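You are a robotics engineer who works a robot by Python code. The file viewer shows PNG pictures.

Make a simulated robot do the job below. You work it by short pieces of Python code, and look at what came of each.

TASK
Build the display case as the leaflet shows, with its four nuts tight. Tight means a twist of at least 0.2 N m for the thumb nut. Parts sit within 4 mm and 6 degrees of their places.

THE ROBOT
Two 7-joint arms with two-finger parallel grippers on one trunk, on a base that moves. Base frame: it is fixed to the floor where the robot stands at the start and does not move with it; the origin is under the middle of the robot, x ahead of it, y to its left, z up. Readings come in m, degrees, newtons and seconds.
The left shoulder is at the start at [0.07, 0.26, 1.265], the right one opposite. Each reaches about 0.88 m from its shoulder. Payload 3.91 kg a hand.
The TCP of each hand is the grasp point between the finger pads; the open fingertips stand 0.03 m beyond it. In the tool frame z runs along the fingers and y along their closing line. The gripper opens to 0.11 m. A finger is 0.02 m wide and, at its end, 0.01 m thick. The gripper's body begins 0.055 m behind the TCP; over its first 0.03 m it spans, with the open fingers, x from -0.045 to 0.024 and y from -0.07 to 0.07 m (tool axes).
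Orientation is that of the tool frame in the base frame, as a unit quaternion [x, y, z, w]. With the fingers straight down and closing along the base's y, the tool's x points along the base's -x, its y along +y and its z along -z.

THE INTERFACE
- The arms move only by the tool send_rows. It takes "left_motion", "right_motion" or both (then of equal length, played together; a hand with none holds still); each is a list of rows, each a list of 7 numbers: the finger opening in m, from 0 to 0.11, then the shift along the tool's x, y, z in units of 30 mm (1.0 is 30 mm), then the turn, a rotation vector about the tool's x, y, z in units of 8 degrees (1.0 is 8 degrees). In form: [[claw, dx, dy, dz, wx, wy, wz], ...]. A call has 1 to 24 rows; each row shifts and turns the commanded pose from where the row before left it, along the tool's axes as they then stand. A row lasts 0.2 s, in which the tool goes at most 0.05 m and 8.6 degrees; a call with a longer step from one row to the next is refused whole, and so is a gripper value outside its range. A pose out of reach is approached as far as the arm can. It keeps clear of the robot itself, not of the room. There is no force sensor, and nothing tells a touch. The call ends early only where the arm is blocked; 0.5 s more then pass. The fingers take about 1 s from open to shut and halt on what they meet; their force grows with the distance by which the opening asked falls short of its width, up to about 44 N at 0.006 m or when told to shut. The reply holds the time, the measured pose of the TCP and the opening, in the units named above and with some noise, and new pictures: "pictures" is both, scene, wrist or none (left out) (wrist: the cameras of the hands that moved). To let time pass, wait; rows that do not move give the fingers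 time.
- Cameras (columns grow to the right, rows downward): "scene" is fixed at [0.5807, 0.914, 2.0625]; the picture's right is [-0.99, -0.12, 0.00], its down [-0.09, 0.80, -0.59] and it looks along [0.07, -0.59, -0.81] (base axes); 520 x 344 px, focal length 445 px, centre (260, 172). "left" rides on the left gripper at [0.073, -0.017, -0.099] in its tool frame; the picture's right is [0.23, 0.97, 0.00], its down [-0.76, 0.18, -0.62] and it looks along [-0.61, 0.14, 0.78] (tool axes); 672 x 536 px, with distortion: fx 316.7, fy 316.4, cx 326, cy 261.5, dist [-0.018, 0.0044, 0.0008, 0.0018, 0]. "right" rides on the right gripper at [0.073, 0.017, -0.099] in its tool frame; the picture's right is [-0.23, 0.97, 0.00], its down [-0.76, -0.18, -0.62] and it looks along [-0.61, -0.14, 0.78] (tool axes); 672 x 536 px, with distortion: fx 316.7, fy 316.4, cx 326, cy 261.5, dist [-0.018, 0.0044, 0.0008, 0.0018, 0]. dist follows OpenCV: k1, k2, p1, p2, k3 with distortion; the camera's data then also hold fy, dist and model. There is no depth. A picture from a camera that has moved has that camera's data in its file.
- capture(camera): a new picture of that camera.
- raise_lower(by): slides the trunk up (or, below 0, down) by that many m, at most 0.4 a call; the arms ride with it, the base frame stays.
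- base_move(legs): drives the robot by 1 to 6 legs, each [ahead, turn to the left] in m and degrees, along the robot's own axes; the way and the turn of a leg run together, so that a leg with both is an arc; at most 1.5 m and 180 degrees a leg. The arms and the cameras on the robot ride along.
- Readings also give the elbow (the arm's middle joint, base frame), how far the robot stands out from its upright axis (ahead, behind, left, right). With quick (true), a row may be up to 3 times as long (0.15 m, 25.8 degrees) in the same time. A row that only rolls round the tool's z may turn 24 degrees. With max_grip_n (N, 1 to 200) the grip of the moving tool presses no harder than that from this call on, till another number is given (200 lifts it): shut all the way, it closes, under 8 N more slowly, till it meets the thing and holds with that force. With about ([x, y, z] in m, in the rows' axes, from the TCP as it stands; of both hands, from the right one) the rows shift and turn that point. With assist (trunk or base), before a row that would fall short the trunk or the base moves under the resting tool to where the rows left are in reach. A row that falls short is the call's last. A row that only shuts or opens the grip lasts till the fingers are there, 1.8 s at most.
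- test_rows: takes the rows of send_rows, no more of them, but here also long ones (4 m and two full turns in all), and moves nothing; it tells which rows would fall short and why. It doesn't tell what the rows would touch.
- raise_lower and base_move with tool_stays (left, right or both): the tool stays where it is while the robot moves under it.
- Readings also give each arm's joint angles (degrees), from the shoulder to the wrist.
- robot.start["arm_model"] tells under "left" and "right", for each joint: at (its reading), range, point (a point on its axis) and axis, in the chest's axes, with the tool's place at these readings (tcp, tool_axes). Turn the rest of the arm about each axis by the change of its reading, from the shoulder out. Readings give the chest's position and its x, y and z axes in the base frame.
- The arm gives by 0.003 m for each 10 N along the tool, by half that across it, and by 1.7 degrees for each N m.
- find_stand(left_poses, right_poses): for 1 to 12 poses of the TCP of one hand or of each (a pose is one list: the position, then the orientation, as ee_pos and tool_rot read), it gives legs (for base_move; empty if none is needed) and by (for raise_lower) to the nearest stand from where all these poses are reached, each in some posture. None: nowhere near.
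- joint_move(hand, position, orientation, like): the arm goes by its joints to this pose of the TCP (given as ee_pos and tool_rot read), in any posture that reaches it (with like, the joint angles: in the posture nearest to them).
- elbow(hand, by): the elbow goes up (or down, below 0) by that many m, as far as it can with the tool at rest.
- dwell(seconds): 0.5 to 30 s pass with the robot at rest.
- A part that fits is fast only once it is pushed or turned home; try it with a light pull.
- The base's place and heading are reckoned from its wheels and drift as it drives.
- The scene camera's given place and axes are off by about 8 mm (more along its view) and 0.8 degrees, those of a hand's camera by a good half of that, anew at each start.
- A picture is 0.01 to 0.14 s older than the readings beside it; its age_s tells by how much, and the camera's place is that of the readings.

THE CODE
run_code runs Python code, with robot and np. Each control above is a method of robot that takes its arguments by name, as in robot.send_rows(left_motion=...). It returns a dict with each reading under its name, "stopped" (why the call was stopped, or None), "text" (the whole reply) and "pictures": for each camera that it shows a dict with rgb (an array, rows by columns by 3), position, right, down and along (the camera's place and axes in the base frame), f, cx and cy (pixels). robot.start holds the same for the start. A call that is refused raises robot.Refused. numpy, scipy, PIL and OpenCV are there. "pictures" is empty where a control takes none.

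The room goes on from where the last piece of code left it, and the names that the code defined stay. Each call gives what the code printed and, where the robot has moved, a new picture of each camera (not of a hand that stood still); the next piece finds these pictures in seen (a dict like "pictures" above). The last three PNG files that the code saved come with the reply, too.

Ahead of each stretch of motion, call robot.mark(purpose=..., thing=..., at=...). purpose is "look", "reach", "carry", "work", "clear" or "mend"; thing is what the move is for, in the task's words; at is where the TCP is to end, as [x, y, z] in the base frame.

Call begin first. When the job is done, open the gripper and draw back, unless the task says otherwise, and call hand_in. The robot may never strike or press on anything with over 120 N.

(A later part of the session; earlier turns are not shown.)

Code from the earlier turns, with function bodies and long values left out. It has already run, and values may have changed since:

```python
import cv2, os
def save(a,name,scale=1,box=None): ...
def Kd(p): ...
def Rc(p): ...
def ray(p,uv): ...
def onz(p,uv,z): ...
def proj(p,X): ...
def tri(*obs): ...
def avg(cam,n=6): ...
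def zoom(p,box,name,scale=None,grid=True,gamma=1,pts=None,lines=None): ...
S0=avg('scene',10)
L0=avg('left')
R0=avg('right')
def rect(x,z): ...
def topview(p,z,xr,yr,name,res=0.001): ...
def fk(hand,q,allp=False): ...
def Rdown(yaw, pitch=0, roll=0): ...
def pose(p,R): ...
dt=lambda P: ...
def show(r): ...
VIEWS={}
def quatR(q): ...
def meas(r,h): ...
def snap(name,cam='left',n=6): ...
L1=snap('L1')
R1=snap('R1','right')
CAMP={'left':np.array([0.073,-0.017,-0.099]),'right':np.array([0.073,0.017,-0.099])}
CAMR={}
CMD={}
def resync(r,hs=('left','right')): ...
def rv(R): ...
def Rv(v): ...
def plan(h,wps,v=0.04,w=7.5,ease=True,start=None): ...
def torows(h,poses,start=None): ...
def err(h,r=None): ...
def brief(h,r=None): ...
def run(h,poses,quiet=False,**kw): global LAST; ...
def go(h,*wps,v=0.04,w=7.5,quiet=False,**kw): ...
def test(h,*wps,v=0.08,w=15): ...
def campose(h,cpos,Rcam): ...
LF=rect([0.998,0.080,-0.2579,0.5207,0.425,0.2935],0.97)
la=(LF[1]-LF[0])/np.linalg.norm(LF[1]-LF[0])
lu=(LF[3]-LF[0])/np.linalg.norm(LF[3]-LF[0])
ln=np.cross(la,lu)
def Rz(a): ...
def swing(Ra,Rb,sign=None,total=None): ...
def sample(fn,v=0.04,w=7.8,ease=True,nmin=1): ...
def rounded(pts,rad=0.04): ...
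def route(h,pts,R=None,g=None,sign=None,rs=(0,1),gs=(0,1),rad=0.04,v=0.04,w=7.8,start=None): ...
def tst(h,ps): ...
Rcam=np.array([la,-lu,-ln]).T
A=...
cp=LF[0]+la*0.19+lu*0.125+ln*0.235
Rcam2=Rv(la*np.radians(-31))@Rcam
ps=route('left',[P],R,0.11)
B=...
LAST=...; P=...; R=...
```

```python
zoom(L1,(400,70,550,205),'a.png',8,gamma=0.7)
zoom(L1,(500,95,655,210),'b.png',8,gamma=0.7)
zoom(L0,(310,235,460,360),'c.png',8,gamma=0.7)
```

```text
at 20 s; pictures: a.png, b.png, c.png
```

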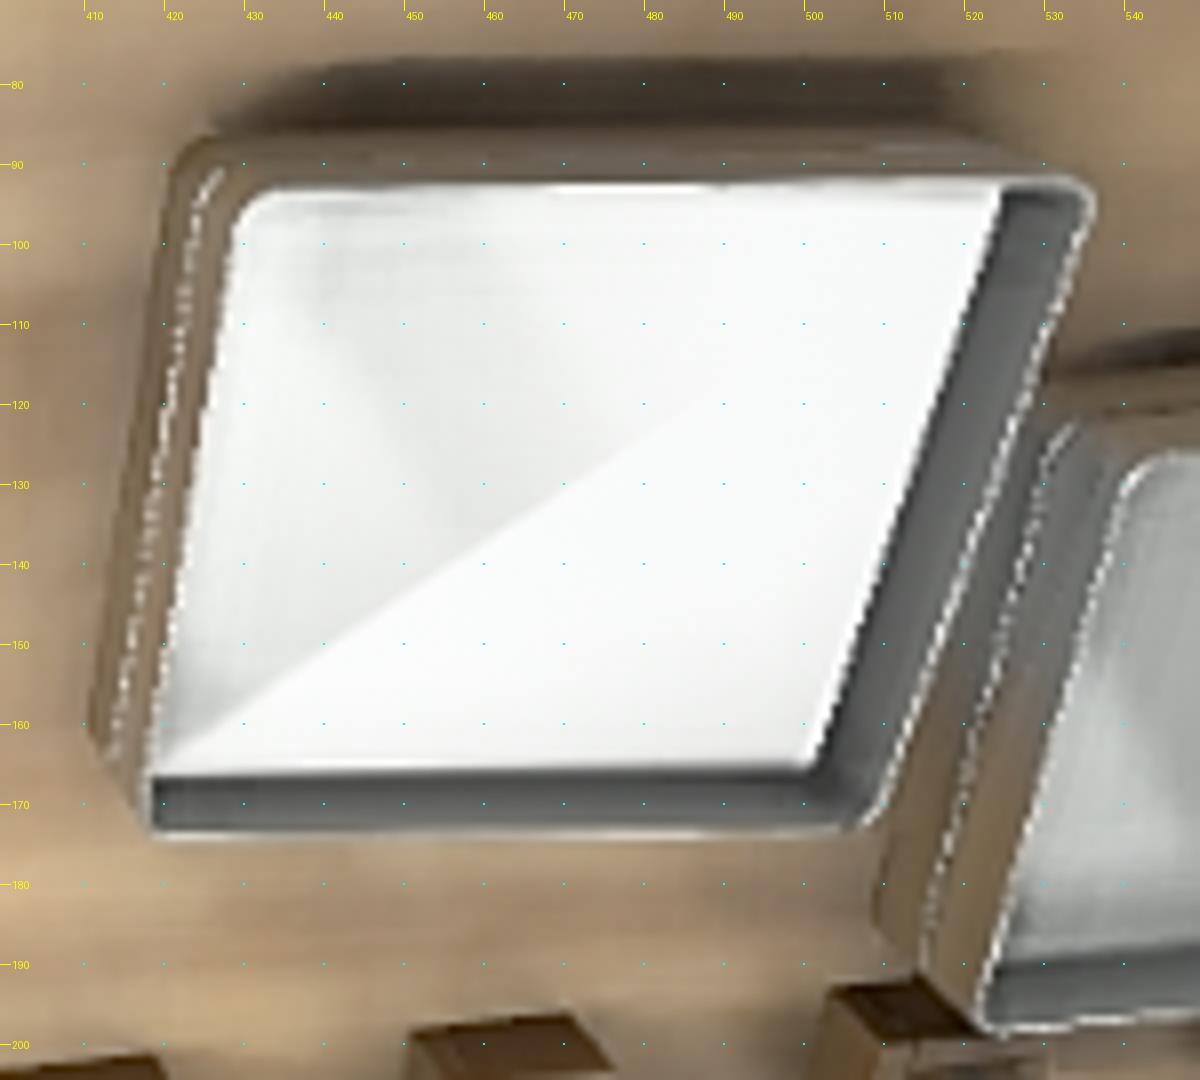

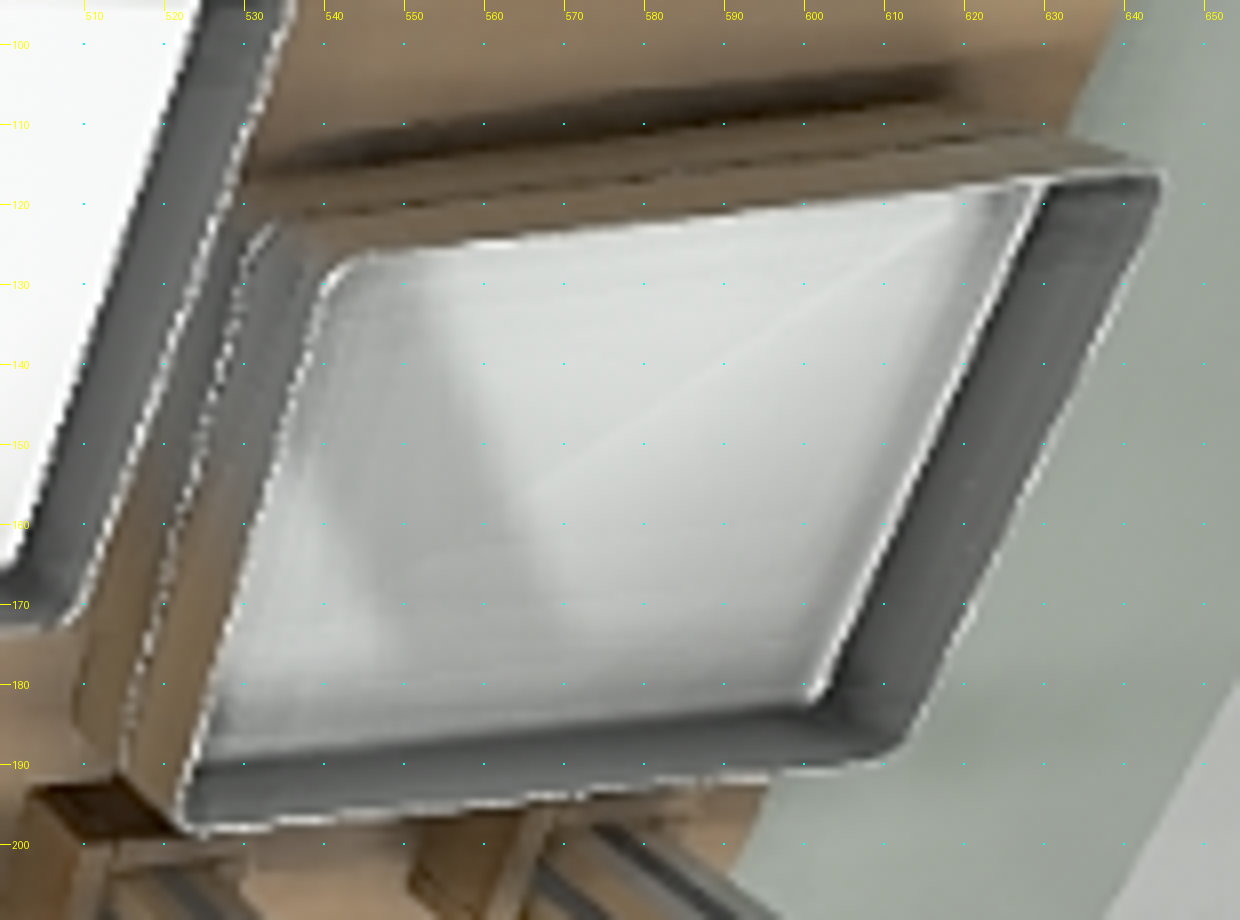

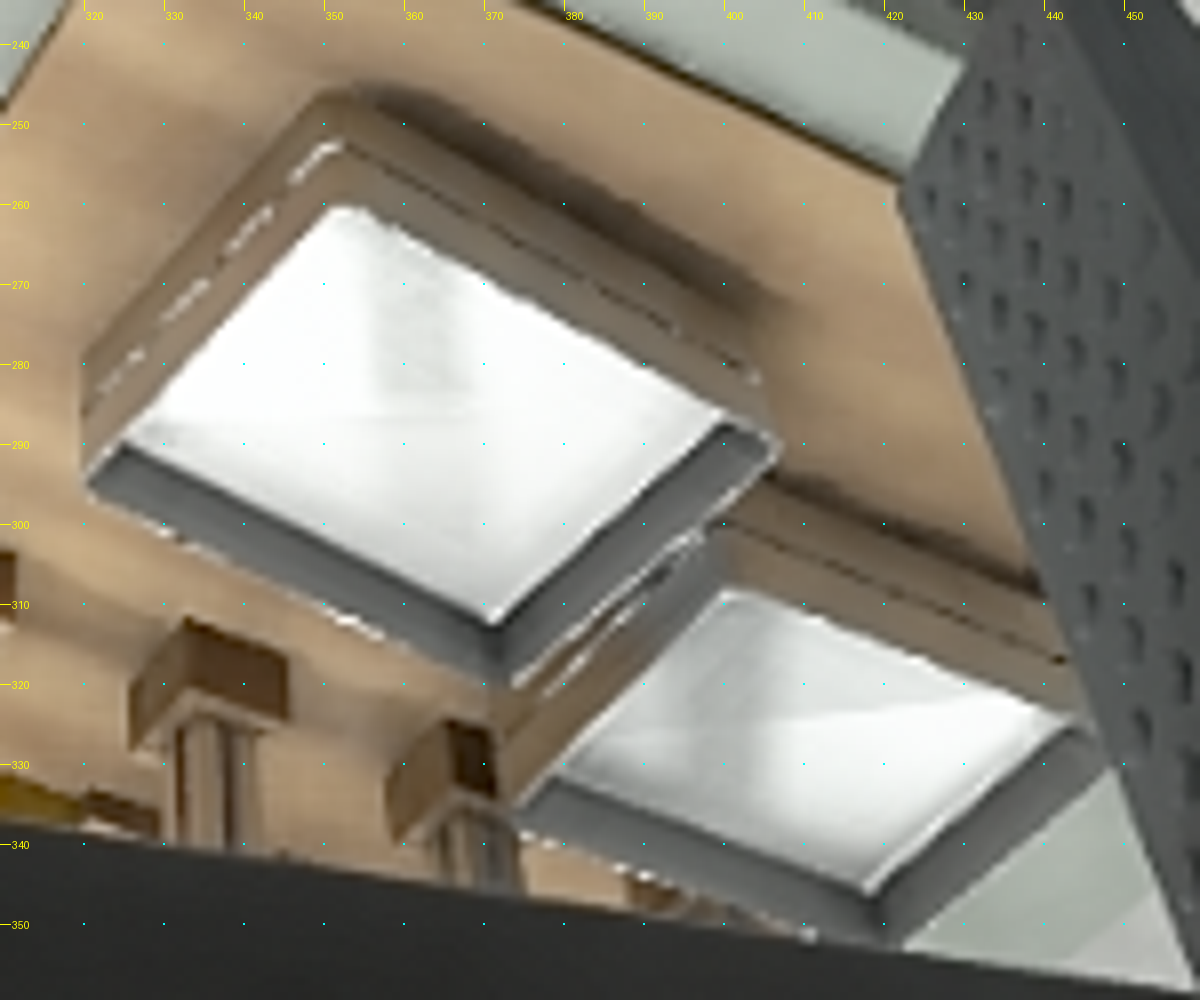

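```python
def T2(*obs):
    X,e=tri(*obs);print(X,[list(x) for x in e]);return X
ta=[T2((L1,a),(L0,b)) for a,b in [((429.3,93.3),(351.5,259)),((538,91.7),(408,290.3)),((508.5,173.3),(372.3,321)),((417,173.7),(319,295.7))]]
print([np.linalg.norm(ta[i]-ta[i-1]) for i in range(4)])
print('floor corner');T2((L1,(501,165.5)),(L0,(371.3,312.5)))
print('board corner');T2((L1,(375.5,59.5)),(L0,(332.3,214)))
print('holes')
hb=[T2((L1,a),(L0,b)) for a,b in [((140.7,124),(124,151.5)),((339.5,137),(281,248)),((329.3,240),(233,302))]]
print([np.linalg.norm(hb[i]-hb[i-1]) for i in range(3)])
z=0.888
print('base outer',onz(L1,[(125.7,110.5),(352,126),(338,248)],z),'inner',onz(L1,[(151.3,134.7),(327.7,146),(321.5,233)],z),'divider',onz(L1,[(240.5,140.5),(246.3,141)],z))
print('hole',onz(L1,[(332.7,129),(347.3,130),(345,145),(331.7,144.3)],z))
zoom(L1,(395,185,672,350),'a.png',5,gamma=0.8)
```

```text
[0.5694 0.2678 0.8991] [[np.float64(0.2), np.float64(-0.1)], [np.float64(-0.1), np.float64(0.0)]]
[0.6125 0.3823 0.9004] [[np.float64(-0.3), np.float64(0.1)], [np.float64(0.2), np.float64(0.1)]]
[0.7041 0.3476 0.8995] [[np.float64(-0.1), np.float64(0.1)], [np.float64(0.1), np.float64(0.0)]]
[0.6585 0.2341 0.9026] [[np.float64(-0.0), np.float64(0.0)], [np.float64(0.0), np.float64(0.0)]]
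[np.float64(0.09526422415358836), np.float64(0.12242396978370074), np.float64(0.09792197332294927), np.float64(0.1223507970610734)]
floor corner
[0.6986 0.3454 0.8832] [[np.float64(0.1), np.float64(0.0)], [np.float64(-0.1), np.float64(0.0)]]
board corner
[0.5212 0.2243 0.8543] [[np.float64(0.5), np.float64(-0.3)], [np.float64(-0.4), np.float64(-0.0)]]
holes
[ 0.4731 -0.0698  0.8871] [[np.float64(0.0), np.float64(-0.0)], [np.float64(-0.1), np.float64(0.0)]]
[0.5803 0.1547 0.8899] [[np.float64(-0.1), np.float64(0.1)], [np.float64(0.1), np.float64(0.0)]]
[0.722  0.0856 0.8909] [[np.float64(-0.0), np.float64(0.1)], [np.float64(0.1), np.float64(0.0)]]
[np.float64(0.29346360483341516), np.float64(0.2487786707762981), np.float64(0.15772277670132243)]
base outer [[ 0.4537 -0.0753  0.888 ]
 [ 0.574   0.1737  0.888 ]
 [ 0.7436  0.0923  0.888 ]] inner [[ 0.4885 -0.0658  0.888 ]
 [ 0.5858  0.1366  0.888 ]
 [ 0.7071  0.0785  0.888 ]] divider [[0.5377 0.0357 0.888 ]
 [0.541  0.0423 0.888 ]]
hole [[0.5685 0.1502 0.888 ]
 [0.5764 0.1667 0.888 ]
 [0.5929 0.1578 0.888 ]
 [0.5857 0.1422 0.888 ]]
at 20 s; pictures: a.png
```

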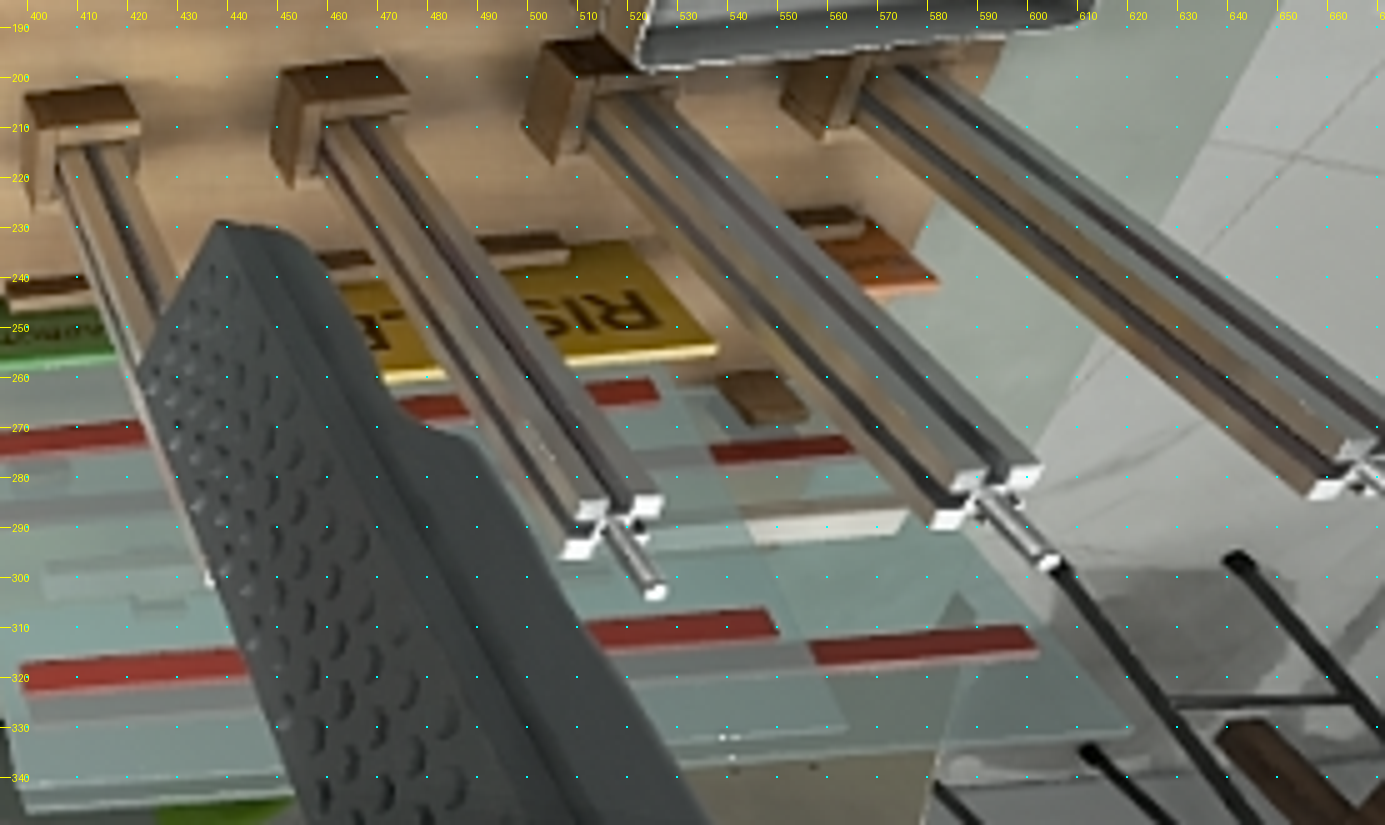

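```python
def T2(*obs):
    X,e=tri(*obs);print(X,np.array(e).ravel());return X
yawC=-25.6
cx_=lambda y:np.array([np.cos(np.radians(y)),np.sin(np.radians(y)),0])
Cc=(hb[0]+hb[2])/2;print(Cc)
tA=np.mean(ta,0);print(tA)
P1=Cc+cx_(yawC)*0.04;P1[2]=1.06
p1=route('left',[P1+[0.08,-0.03,0.04],P1],Rdown(180+yawC),0.11)
tst('left',p1)
p2=route('left',[[0.63,0.15,1.06],[tA[0],tA[1],1.03]],Rdown(69.4),0.11,start=p1[-1])
p3=route('left',[[tA[0],tA[1],0.90]],start=p2[-1])
tst('left',p1[3::2]+p2[1::2]+p3)
```

```text
[0.5976 0.0079 0.889 ]
[0.6361 0.308  0.9004]
10 every row is in reach
15 every row is in reach
at 20 s; pictures: scene
```

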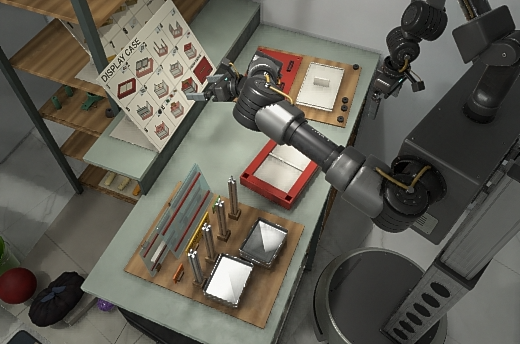

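```python
def snap(name,cam='left',n=5):
    p=avg(cam,n);p['cam']=cam;VIEWS[name]=p;p['name']=name
    if cam!='scene':
        p['cmd']=[np.array(CMD[cam][0]),np.array(CMD[cam][1])];p['meas']=meas(LAST,cam);p['grip']=LAST[cam+'_grip_width'];p['q']=LAST[cam+'_joint angles']
        P,R=p['cmd'];print(name,'cam-cmd',((p['position']-(P+R@CAMP[cam]))*1000).round(1),np.degrees(rv(Rc(p)@(R@CAMR[cam]).T)).round(2))
    return p
robot.mark(purpose='reach',thing='tray',at=[float(tA[0]),float(tA[1]),0.923])
run('left',p1)
V=snap('b1');zoom(V,(60,0,600,330),'a.png',3,grid=True)
```

```text
left t 21.9 pos [0.6338, -0.0104, 1.0616] err mm [ 0.2 -1.   1.6] deg [-0.14 -0.09  0.19] grip 0.1099 q [110.6, 11.3, -111.3, 95.7, -71.0, 18.4, 3.1] chest z 1.2644 
b1 cam-cmd [ 0.9 -1.9  0.9] [-0.01 -0.14  0.25]
at 22 s; pictures: scene, left, a.png
```

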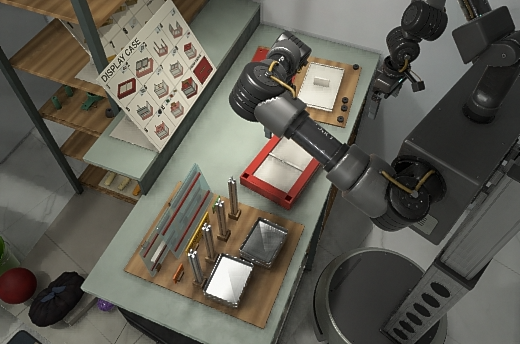

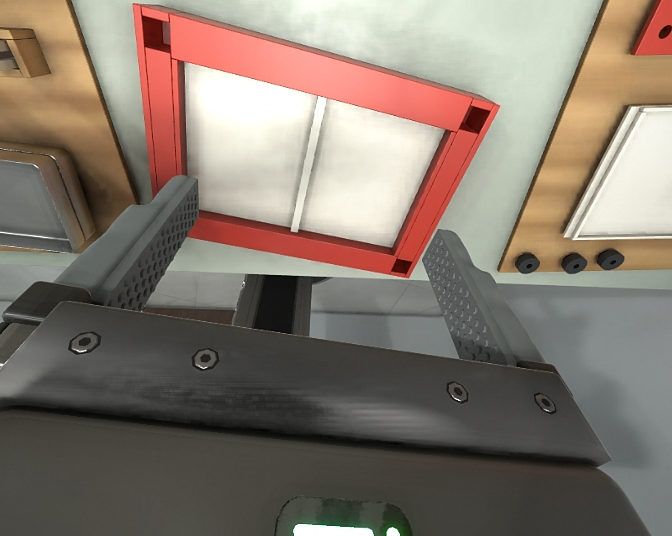

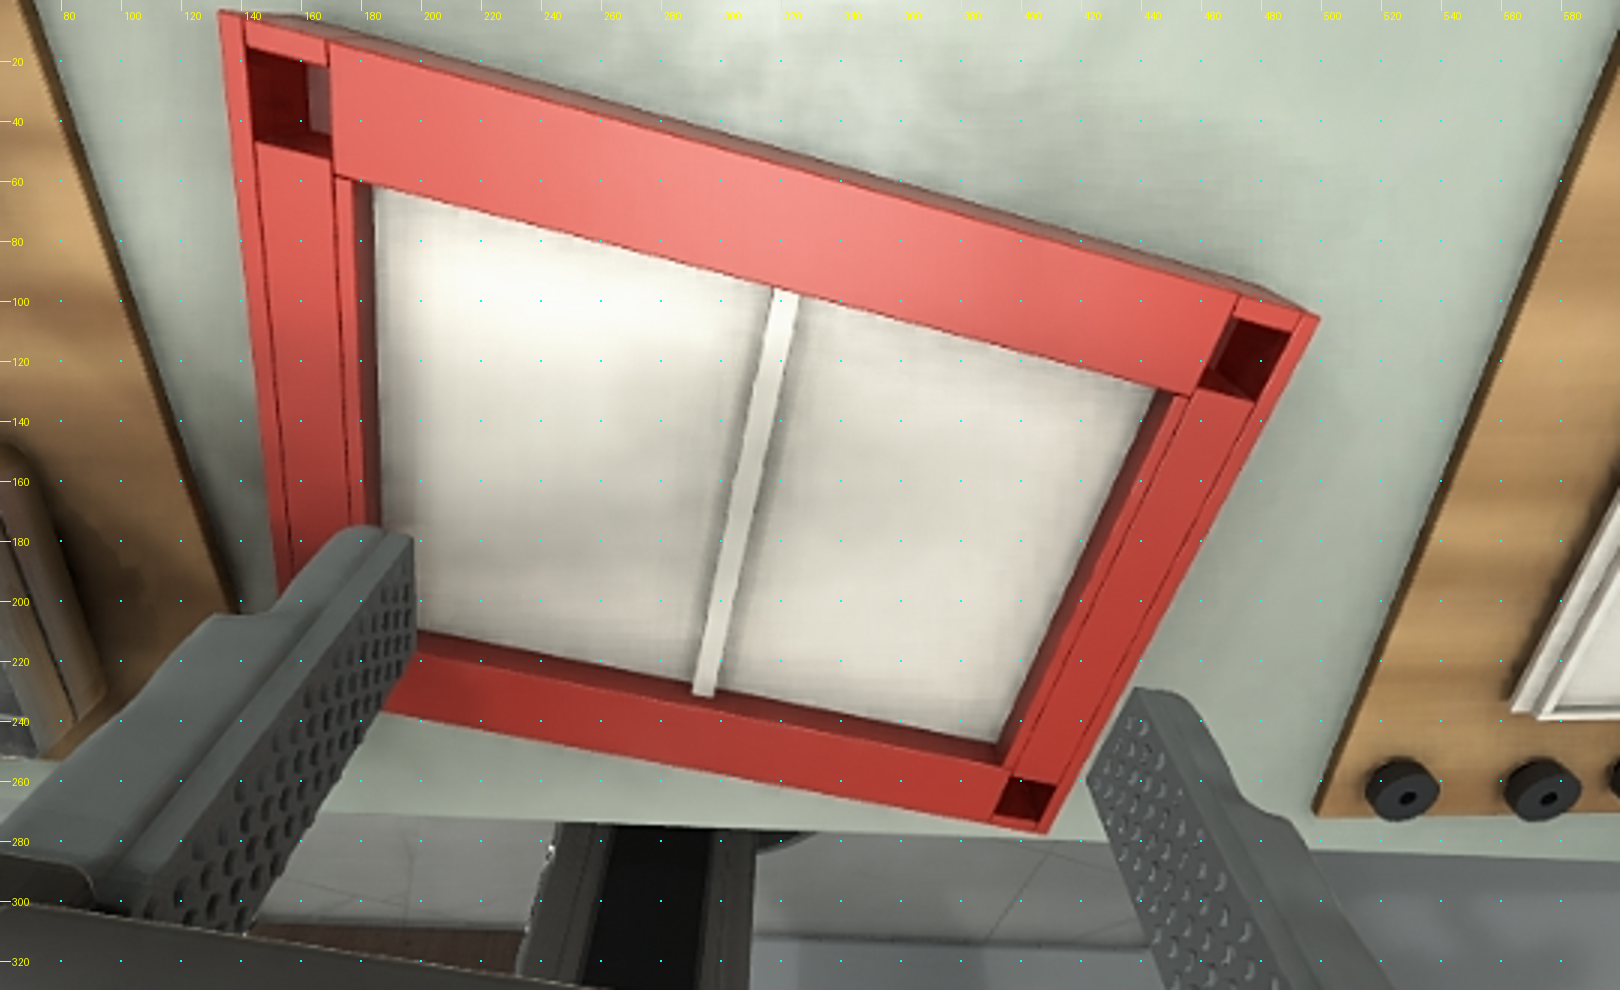

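```python
p2=route('left',[[0.625,0.15,1.06],[tA[0],tA[1],1.01]],Rdown(69.4),0.11)
run('left',p2)
V=snap('t1');zoom(V,(60,0,672,350),'a.png',2,grid=True)
```

```text
left t 24.9 pos [0.6386, 0.3065, 1.013] err mm [ 2.5 -1.5  3. ] deg [ 0.07 -0.09  0.08] grip 0.1099 q [116.7, 58.6, -124.0, 140.7, -72.7, 0.4, -87.7] chest z 1.2652 
t1 cam-cmd [ 1.6 -1.1  1.8] [-0.04  0.13  0.01]
at 25 s; pictures: scene, left, a.png
```

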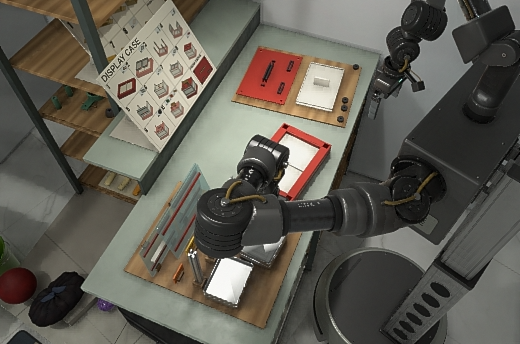

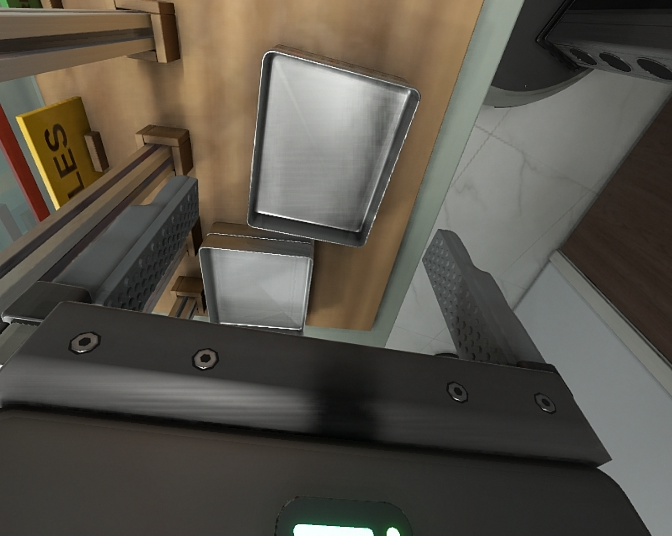

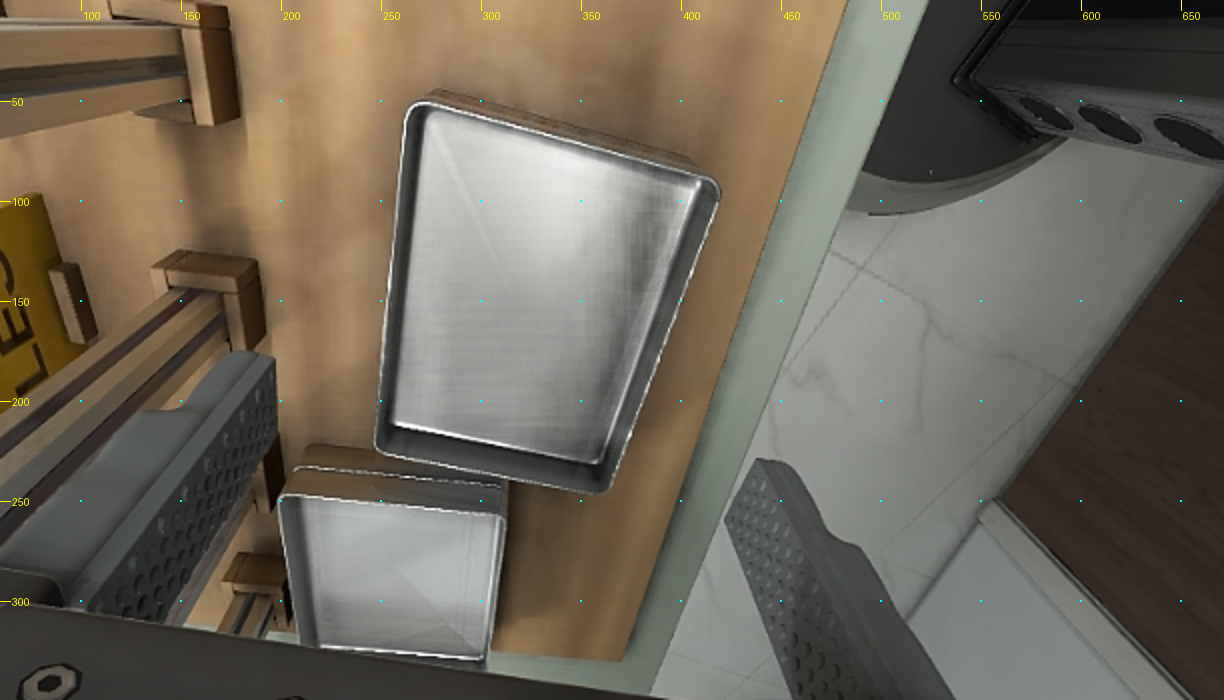

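```python
src=r'''
from scipy.ndimage import map_coordinates, gaussian_filter
from scipy.optimize import least_squares
HE={'left':np.zeros(6),'right':np.zeros(6)}   # hand-eye correction: shift (tool axes), rotvec (tool axes)
def toolpose(p):
    """tool pose estimate of a view"""
    if 'T' in p: return p['T']
    h=p['cam'];U,_,Vt=np.linalg.svd(Rc(p)@CAMR[h].T);R=U@Vt
    P=np.array(p['position'])-R@CAMP[h]
    if 'meas' in p: P=(P+p['meas'][0])/2
    return P,R
def campose_of(p,he=None,d=None):
    h=p['cam']
    if h=='scene':
        P,R=np.array(p['position']),Rc(p)
        if d is not None: P=P+d[:3];R=Rv(d[3:])@R
        return P,R
    P,R=toolpose(p);he=HE[h] if he is None else he
    if d is not None: P=P+d[:3];R=Rv(d[3:])@R
    return P+R@(CAMP[h]+he[:3]),R@Rv(he[3:])@CAMR[h]
def fixed(p,he=None,d=None):
    q=dict(p);C,R=campose_of(p,he,p.get('d') if d is None else d);q.update(position=C,right=R[:,0],down=R[:,1],along=R[:,2]);return q
def toolview(p):
    h=p['cam'];he=HE[h];R=Rv(he[3:])@CAMR[h];q=dict(p);q.update(position=CAMP[h]+he[:3],right=R[:,0],down=R[:,1],along=R[:,2]);return q
def gmask(p):
    m=np.zeros(p['rgb'].shape[:2],np.uint8)
    if p['cam']=='scene': return m
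    tv=toolview(p);g=p.get('grip',0.11)/2
    for s in(1,-1):
        for (x0,x1,y0,y1,z0,z1) in[(-.012,.012,-.002,.012,-.0,.032),(-.013,.015,-.002,.018,-.055,.003),(-.015,.024,0,.03,-.06,-.045)]:
            pts=[(x,s*(g+y),z) for x in(x0,x1) for y in(y0,y1) for z in(z0,z1)]
            cv2.fillConvexPoly(m,cv2.convexHull(proj(tv,pts).round().astype(np.int32)),1)
    poly=np.array([(0,340),(58,297),(560,362),(615,460),(672,520),(672,536),(0,536)])
    if p['cam']=='right': poly=np.array([(672,350),(620,305),(45,385),(0,450),(0,536),(672,536)])
    cv2.fillPoly(m,[poly.astype(np.int32)],1)
    return m
def findedge(p,q,A,B,rng=3,mode='edge',step=4,mask=None,minstr=3):
    """p picture, q posed view, A,B 3D ends. returns edge pixels"""
    if 'f32' not in p: p['f32']=gaussian_filter(np.asarray(p['rgb'],np.float32),(0.6,0.6,0))
    im=p['f32']
    if min((np.array(A)-q['position'])@q['along'],(np.array(B)-q['position'])@q['along'])<0.02: return np.zeros((0,2))
    e=proj(q,[A,B]);L=np.linalg.norm(e[1]-e[0])
    if L<2 or L>3000: return np.zeros((0,2))
    n=int(np.clip(L/step,3,25));s=(np.arange(n)+.5)/n
    X=np.array(A)[None]*(1-s[:,None])+np.array(B)[None]*s[:,None];u=proj(q,X)
    t=(e[1]-e[0])/L;nn=np.array([-t[1],t[0]]);o=np.arange(-rng-1.5,rng+1.51,0.25);out=[]
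    for c in u:
        if not(rng+2<c[0]<im.shape[1]-rng-3 and rng+2<c[1]<im.shape[0]-rng-3): continue
        if mask is not None and mask[int(c[1]),int(c[0])]: continue
        prof=0
        for k in(-1,0,1):
            xy=c[None]+o[:,None]*nn+k*t*min(1,L/n/3)
            prof=prof+np.stack([map_coordinates(im[...,ch],[xy[:,1],xy[:,0]],order=1) for ch in range(3)],1)/3
        if mode=='edge': g=np.linalg.norm(prof[8:-4]-prof[4:-8],axis=1)/1.7
        elif mode=='bright': l=prof.mean(1);g=l[6:-6]-(l[:-12]+l[12:])/2
        elif mode=='dark': l=prof.mean(1);g=-(l[6:-6]-(l[:-12]+l[12:])/2)
        oo=o[6:-6];i=int(np.argmax(g))
        if i==0 or i==len(g)-1 or g[i]<minstr: continue
        w_=np.clip(g-0.6*g[i],0,None)*(np.abs(oo-oo[i])<=1.5)
        out.append(c+nn*(w_@oo)/w_.sum())
    return np.array(out).reshape(-1,2)
def normpts(p,uv):
    K,d=Kd(p);return np.c_[cv2.undistortPoints(np.array(uv,float).reshape(-1,1,2),K,d).reshape(-1,2),np.ones(len(uv))]
class BA:
    def __init__(s): s.x={};s.pri={};s.items=[];s.pts=[];s.obs=[];s.extra=[]
    def par(s,n,v,sig,mean=None):
        v=np.array(v,float);s.x[n]=v.copy();s.pri[n]=(v.copy() if mean is None else np.array(mean,float),np.broadcast_to(np.array(sig,float),v.shape).copy())
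    def view(s,p,sp=0.0007,sr=0.12):
        n='v_'+p['name']
        if n not in s.x: s.par(n,np.zeros(6),[sp]*3+[np.radians(sr)]*3)
    def cam(s,p,x):
        he=x.get('he_'+p['cam']);return campose_of(p,he,x['v_'+p['name']])
    def posed(s,p):
        q=dict(p);C,R=s.cam(p,s.x);q.update(position=C,right=R[:,0],down=R[:,1],along=R[:,2]);return q
    def add(s,p,fn,sel=None,sig=0.5): s.view(p);s.items.append((p,fn,sel,sig))
    def addpt(s,p,fn,uv,sig=0.5): s.view(p);s.pts.append((p,fn,normpts(p,np.array(uv).reshape(-1,2))[:,:2],sig))
    def measure(s,rng=3):
        s.obs=[]
        for p,fn,sel,sig in s.items:
            q=s.posed(p);segs=fn(s.x)
            if 'mask' not in p: p['mask']=gmask(p)
            I=[];U=[];W=[]
            for i,(nm,A,B,mode) in enumerate(segs):
                if sel is not None and not(sel(nm) if callable(sel) else nm in sel): continue
                uv=findedge(p,q,A,B,rng,mode,mask=p['mask'])
                if len(uv): I+=[i]*len(uv);U.append(uv);W+=[min(1,np.sqrt(4/len(uv)))]*len(uv)
            if I: U=np.vstack(U);s.obs.append((p,fn,np.array(I),normpts(p,U),np.array(W)/sig,U))
    def res(s,x,raw=False):
        R_=[];cc={};fc={}
        for p,fn,I,N,W,U in s.obs:
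            if p['name'] not in cc: cc[p['name']]=s.cam(p,x)
            C,R=cc[p['name']]
            if fn not in fc:
                sg=fn(x);fc[fn]=(np.array([a[1] for a in sg]),np.array([a[2] for a in sg]))
            A,B=fc[fn];l=np.cross((A-C)@R,(B-C)@R);l=l/np.hypot(l[:,0],l[:,1])[:,None]
            d=(l[I]*N).sum(1)*p['f']
            R_.append(d if raw else np.sign(d)*np.sqrt(np.log1p((d/0.7)**2))*0.7*W)
        for p,fn,N,sig in s.pts:
            C,R=s.cam(p,x);X=(np.array(fn(x)).reshape(-1,3)-C)@R;d=((X[:,:2]/X[:,2:]-N)*p['f']).ravel();R_.append(d if raw else d/sig)
        if raw: return R_
        for f in s.extra: R_.append(np.ravel(f(x)))
        return np.concatenate(R_+[(x[n]-m)/sg for n,(m,sg) in s.pri.items()])
    def solve(s):
        ks=list(s.x);sz=np.cumsum([0]+[len(s.x[k]) for k in ks]);sc=np.concatenate([np.minimum(s.pri[k][1],0.002) for k in ks]);x0=np.concatenate([s.x[k] for k in ks])
        un=lambda v:{k:(x0+v*sc)[sz[i]:sz[i+1]] for i,k in enumerate(ks)}
        f=least_squares(lambda v:s.res(un(v)),np.zeros(len(x0)),max_nfev=30,ftol=1e-5);s.x=un(f.x)
        sd=np.sqrt(np.diag(np.linalg.inv(f.jac.T@f.jac)))*sc;s.sd={k:sd[sz[i]:sz[i+1]] for i,k in enumerate(ks)}
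    def fit(s,rngs=(4,2,1.5)):
        for r_ in rngs: s.measure(r_);s.solve()
    def report(s,keys=None):
        for k in keys or s.x: print(k,(s.x[k]*1000).round(2),'+-',(s.sd[k]*1000).round(2))
        nm=[o[0]['name'] for o in s.obs]+[o[0]['name'] for o in s.pts]
        print([(n,len(d),round(float(np.sqrt(np.mean(d**2))),2)) for n,d in zip(nm,s.res(s.x,True))])
    def draw(s,p,box,name,scale=None,gamma=1):
        q=s.posed(p);L=[]
        for pp,fn,sel,sig in s.items:
            if pp is p:
                for nm,A,B,mode in fn(s.x):
                    if sel is None or (sel(nm) if callable(sel) else nm in sel): L.append(proj(q,np.linspace(A,B,6)))
        U=[o[5] for o in s.obs if o[0] is p]
        zoom(p,box,name,scale,lines=L,pts=np.vstack(U) if U else None,gamma=gamma)
def frame(v):
    """v: x,y,z,yaw(rad) -> map from local"""
    c,s_=np.cos(v[3]),np.sin(v[3]);R=np.array([[c,-s_,0],[s_,c,0],[0,0,1]]);o=np.array(v[:3])
    return lambda X:np.array(X,float)@R.T+o
def rectsegs(F,nm,cx,cy,hx,hy,z,mode='edge',trim=0.0012):
    t=trim
    return [(nm+'x+',F([cx+hx,cy-hy+t,z]),F([cx+hx,cy+hy-t,z]),mode),(nm+'x-',F([cx-hx,cy-hy+t,z]),F([cx-hx,cy+hy-t,z]),mode),
            (nm+'y+',F([cx-hx+t,cy+hy,z]),F([cx+hx-t,cy+hy,z]),mode),(nm+'y-',F([cx-hx+t,cy-hy,z]),F([cx+hx-t,cy-hy,z]),mode)]
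'''
exec(src)
for nm,p,c in(('L0',L0,'left'),('R0',R0,'right'),('S0',S0,'scene')):
    p['cam']=c;p['name']=nm;VIEWS[nm]=p
    if c!='scene': p['meas']=meas(robot.start,c)
for nm in('L1','R1','S1'): VIEWS[nm]['name']=nm
L1['meas']=(np.array([0.5286,0.1592,1.2004]),None);R1['meas']=(np.array([0.3325,-0.0431,1.1473]),None)
print(LAST['left_elbow'])
tv=toolview(VIEWS['t1']);tips=[(x,y,0.03) for x in(.01,-.01) for y in(-.055,.055)];print(proj(tv,tips))
zoom(VIEWS['b1'],(120,160,240,280),'a.png',8,pts=proj(tv,tips))
zoom(VIEWS['b1'],(400,210,520,330),'b.png',8,pts=proj(tv,tips))
zoom(VIEWS['t1'],(230,30,440,260),'c.png',5)
```

```text
[0.6932, 0.5233, 1.3446]
[[205.4155 169.355 ]
 [444.424  219.7809]
 [205.5183 209.7911]
 [426.7076 252.7025]]
at 25 s; pictures: a.png, b.png, c.png
```

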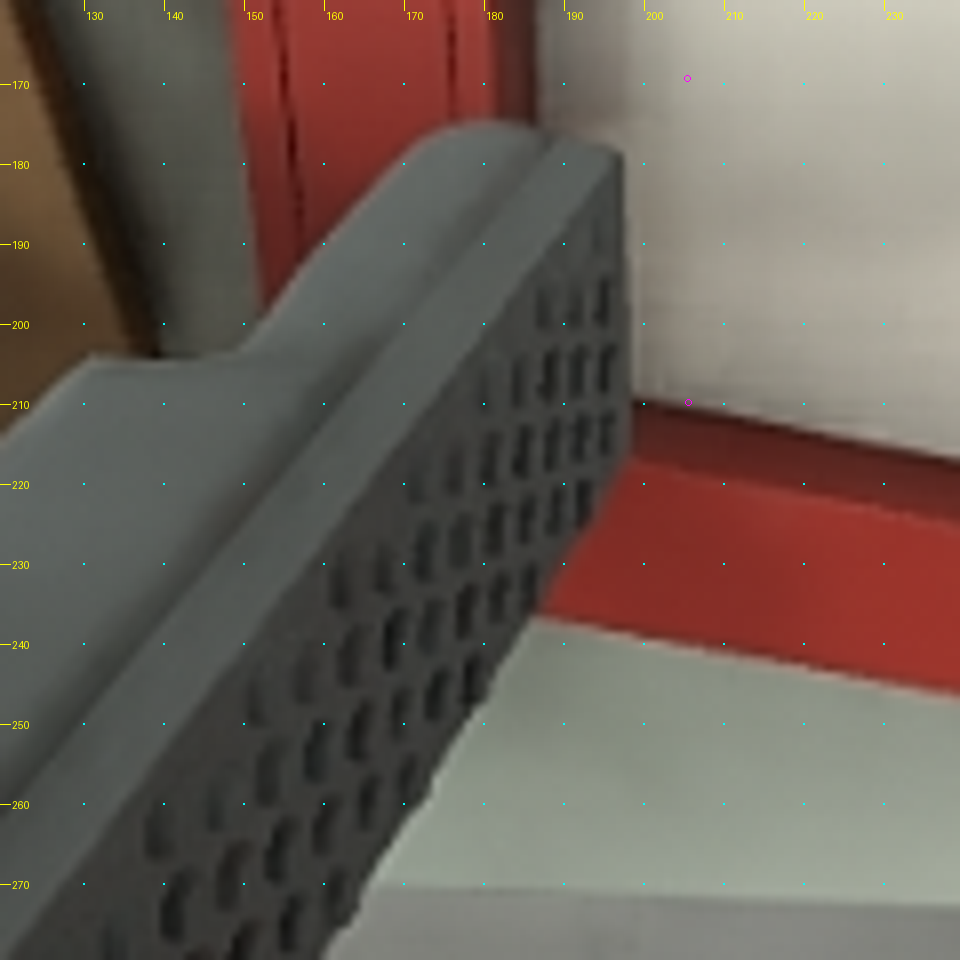

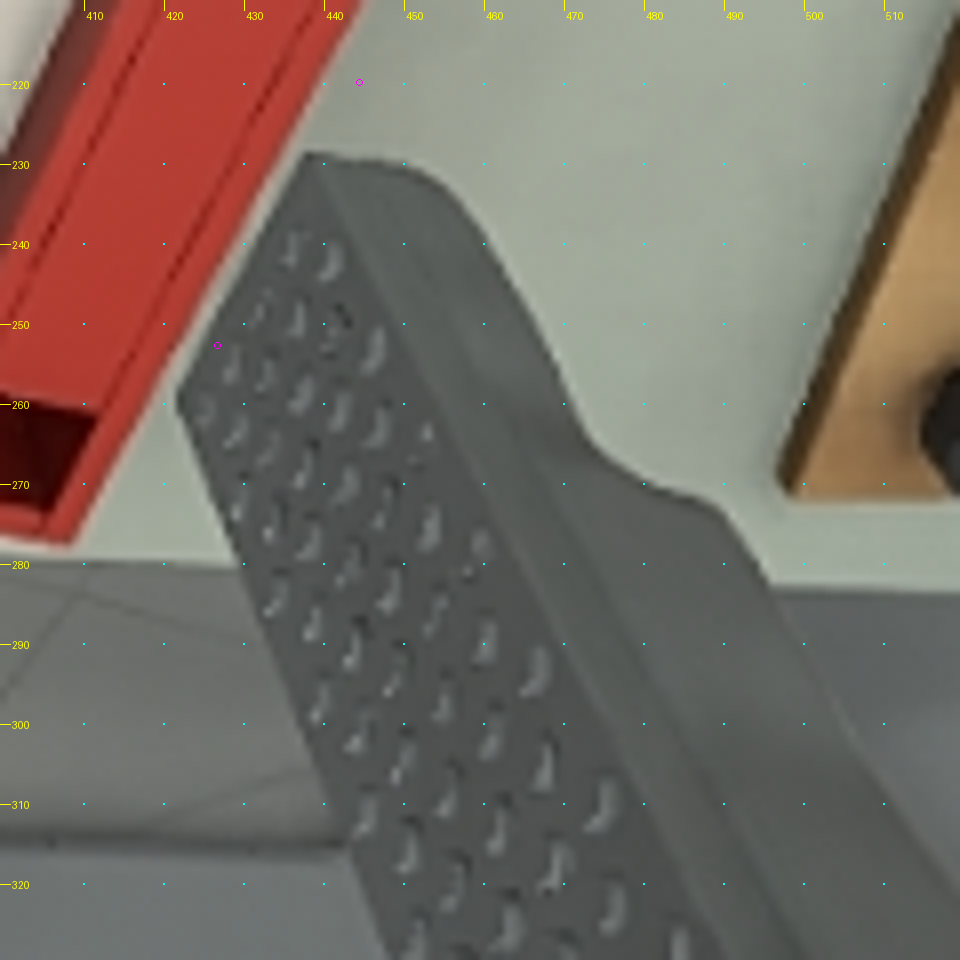

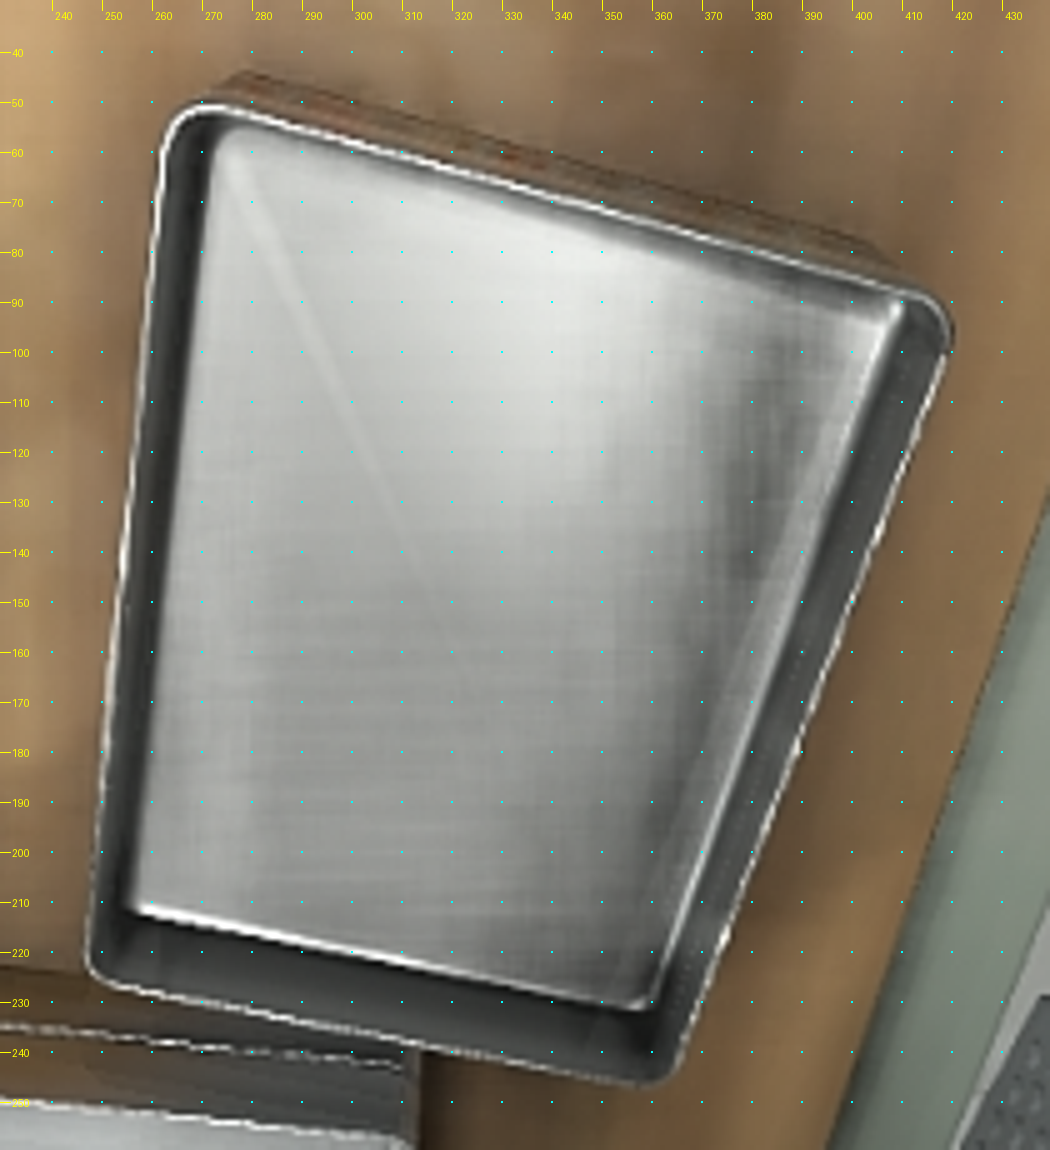

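```python
def m_base(x):
    F=frame(x['case']);hx,hy,ax,ay,hh,px,py,dp=x['cdim'];S=rectsegs(F,'o',0,0,hx,hy,0)+rectsegs(F,'p',0,0,px,py,0)+rectsegs(F,'f',0,0,px,py,-dp,trim=0.012)
    for nm,sx,sy in(('hFL',1,1),('hFR',1,-1),('hNL',-1,1),('hNR',-1,-1)): S+=rectsegs(F,nm,sx*ax,sy*ay,hh,hh,0)
    return S
def tray_fn(key):
    def f(x):
        F=frame(x[key]);hx,hy=x['tdim'];return rectsegs(F,'r',0,0,hx,hy,0,'bright',trim=0.009)
    return f
m_tA=tray_fn('trayA')
b1=VIEWS['b1'];t1=VIEWS['t1']
ba=BA();ba.par('he_left',np.zeros(6),[0.004]*3+[np.radians(.5)]*3)
ba.par('case',[0.5976,0.0079,0.889,np.radians(yawC)],[.02,.02,.02,.1]);ba.par('cdim',[0.093,0.138,0.079,0.124,0.009,0.067,0.112,0.012],0.01)
ba.par('trayA',[tA[0],tA[1],0.9,np.radians(69.4)],[.02,.02,.02,.1]);ba.par('tdim',[0.061,0.048],0.01)
ba.par('tip',[0.01,0.03],[0.001,0.002])
ba.view(L0,0.003,0.3)
cn=lambda sg:(lambda x:frame(x['case'])([[a*x['cdim'][0],b*x['cdim'][1],0] for a,b in sg]))
ba.addpt(b1,cn([(1,1),(1,-1),(-1,-1)]),[(133,3),(499.7,105.3),(408.3,277.5)],1)
ba.addpt(L1,cn([(-1,-1),(-1,1),(1,1)]),[(125.7,110.5),(352,126),(338,248)],1)
tc=lambda x:frame(x['trayA'])([[a*x['tdim'][0],b*x['tdim'][1],0] for a,b in[(-1,1),(1,1),(1,-1),(-1,-1)]])
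ba.addpt(L1,tc,[(429.3,93.3),(538,91.7),(508.5,173.3),(417,173.7)],2)
ba.addpt(L0,tc,[(351.5,259),(408,290.3),(372.3,321),(319,295.7)],2)
ba.addpt(t1,tc,[(422.5,90),(363.5,247.7),(246.7,225),(263.3,48.5)],2)
def tipres(h,uv):
    N=normpts(L0,uv)[:,:2]
    def f(x):
        he=x['he_'+h];w_,z_=x['tip'];X=np.array([(a*w_,y,z_) for a in(1,-1) for y in(-.055,.055)])
        X=(X-CAMP[h]-he[:3])@(Rv(he[3:])@CAMR[h]);return (X[:,:2]/X[:,2:]-N)*316.7/0.6
    return f
tipL=tipres('left',[(197.4,178.6),(437.6,228.4),(198.4,216),(421.6,259.3)])
ba.extra.append(tipL)
ba.solve();ba.report();print(tipL(ba.x))
ba.pts=[]
ba.add(b1,m_base,lambda n:n[0]!='f' or n in('fx-','fy+','fy-'))
ba.add(L1,m_base,lambda n:n[0]!='f' or n in('fx+','fy-'))
ba.add(L0,m_base,lambda n:n[0]!='f')
for p in(L1,t1): ba.add(p,m_tA,None if p is t1 else ('rx+','ry-'))
ba.addpt(L1,tc,[(429.3,93.3),(538,91.7),(508.5,173.3),(417,173.7)],1)
ba.addpt(L0,tc,[(351.5,259),(408,290.3),(372.3,321),(319,295.7)],1)
ba.fit((2.5,1.5,1.5));ba.report();print(tipL(ba.x))
ba.draw(b1,(120,0,520,290),'a.png');ba.draw(L1,(110,70,550,260),'b.png');ba.draw(t1,(230,30,440,260),'c.png')
```

```text
he_left [ 2.51  2.31  1.82  0.05  4.22 -2.1 ] +- [0.58 0.51 1.81 2.56 3.94 2.63]
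case [ 598.28   12.5   882.23 -447.38] +- [0.76 0.8  3.   3.85]
cdim [ 94.48 139.55  79.   124.     9.    67.   112.    12.  ] +- [ 0.68  1.1  10.   10.   10.   10.   10.   10.  ]
trayA [ 638.18  316.38  889.85 1214.16] +- [1.09 1.49 4.12 7.84]
tdim [61.88 49.47] +- [1.06 0.87]
tip [ 9.4  29.38] +- [0.16 1.78]
v_L0 [-0.07  0.98  0.28  1.   -0.13  0.99] +- [2.62 2.25 2.65 4.74 4.6  4.76]
v_b1 [ 0.02  0.05 -0.01  0.11  0.02 -0.09] +- [0.69 0.69 0.68 2.07 2.06 1.98]
v_L1 [0.   0.06 0.04 0.06 0.04 0.14] +- [0.68 0.68 0.66 2.02 2.01 1.93]
v_t1 [-0.02 -0.18 -0.02 -0.2   0.01 -0.07] +- [0.69 0.66 0.69 2.07 2.08 2.08]
[('b1', 6, 0.07), ('L1', 6, 0.1), ('L1', 8, 0.59), ('L0', 8, 0.28), ('t1', 8, 0.33)]
[[ 0.396  -0.1271]
 [ 0.2075  0.2011]
 [-0.3204  0.2601]
 [-0.3234 -0.3139]]
he_left [ 2.52  2.17  1.79 -0.38  4.35 -2.9 ] +- [0.39 0.42 1.8  1.93 2.22 2.35]
case [ 597.95   12.72  882.74 -446.4 ] +- [0.57 0.6  2.18 2.54]
cdim [ 94.37 139.77  79.9  124.93   9.46  67.35 111.1   14.62] +- [0.3  0.46 0.24 0.42 0.06 0.23 0.37 0.36]
trayA [ 638.75  316.97  888.27 1211.23] +- [0.71 0.88 2.55 3.86]
tdim [62.31 49.8 ] +- [0.48 0.39]
tip [ 9.4  29.38] +- [0.16 1.78]
v_L0 [-0.13 -0.56  0.47  1.31  0.64  4.22] +- [1.27 1.48 1.06 3.17 2.65 2.14]
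v_b1 [-0.03  0.14 -0.21  0.2   1.03 -0.26] +- [0.65 0.63 0.58 1.86 1.74 1.49]
v_L1 [-0.09  0.35  0.16  0.19  0.86  0.08] +- [0.63 0.62 0.54 1.82 1.73 1.45]
v_t1 [ 0.12 -0.48  0.04 -0.47 -0.13 -0.02] +- [0.62 0.6  0.64 2.02 2.04 1.99]
[('b1', 282, 0.18), ('L1', 218, 0.21), ('L0', 133, 0.14), ('L1', 36, 0.2), ('t1', 99, 0.13), ('L1', 8, 0.57), ('L0', 8, 0.33)]
[[ 0.5344 -0.1579]
 [ 0.1322  0.336 ]
 [-0.2516  0.2491]
 [-0.4323 -0.2017]]
at 25 s; pictures: a.png, b.png, c.png
```

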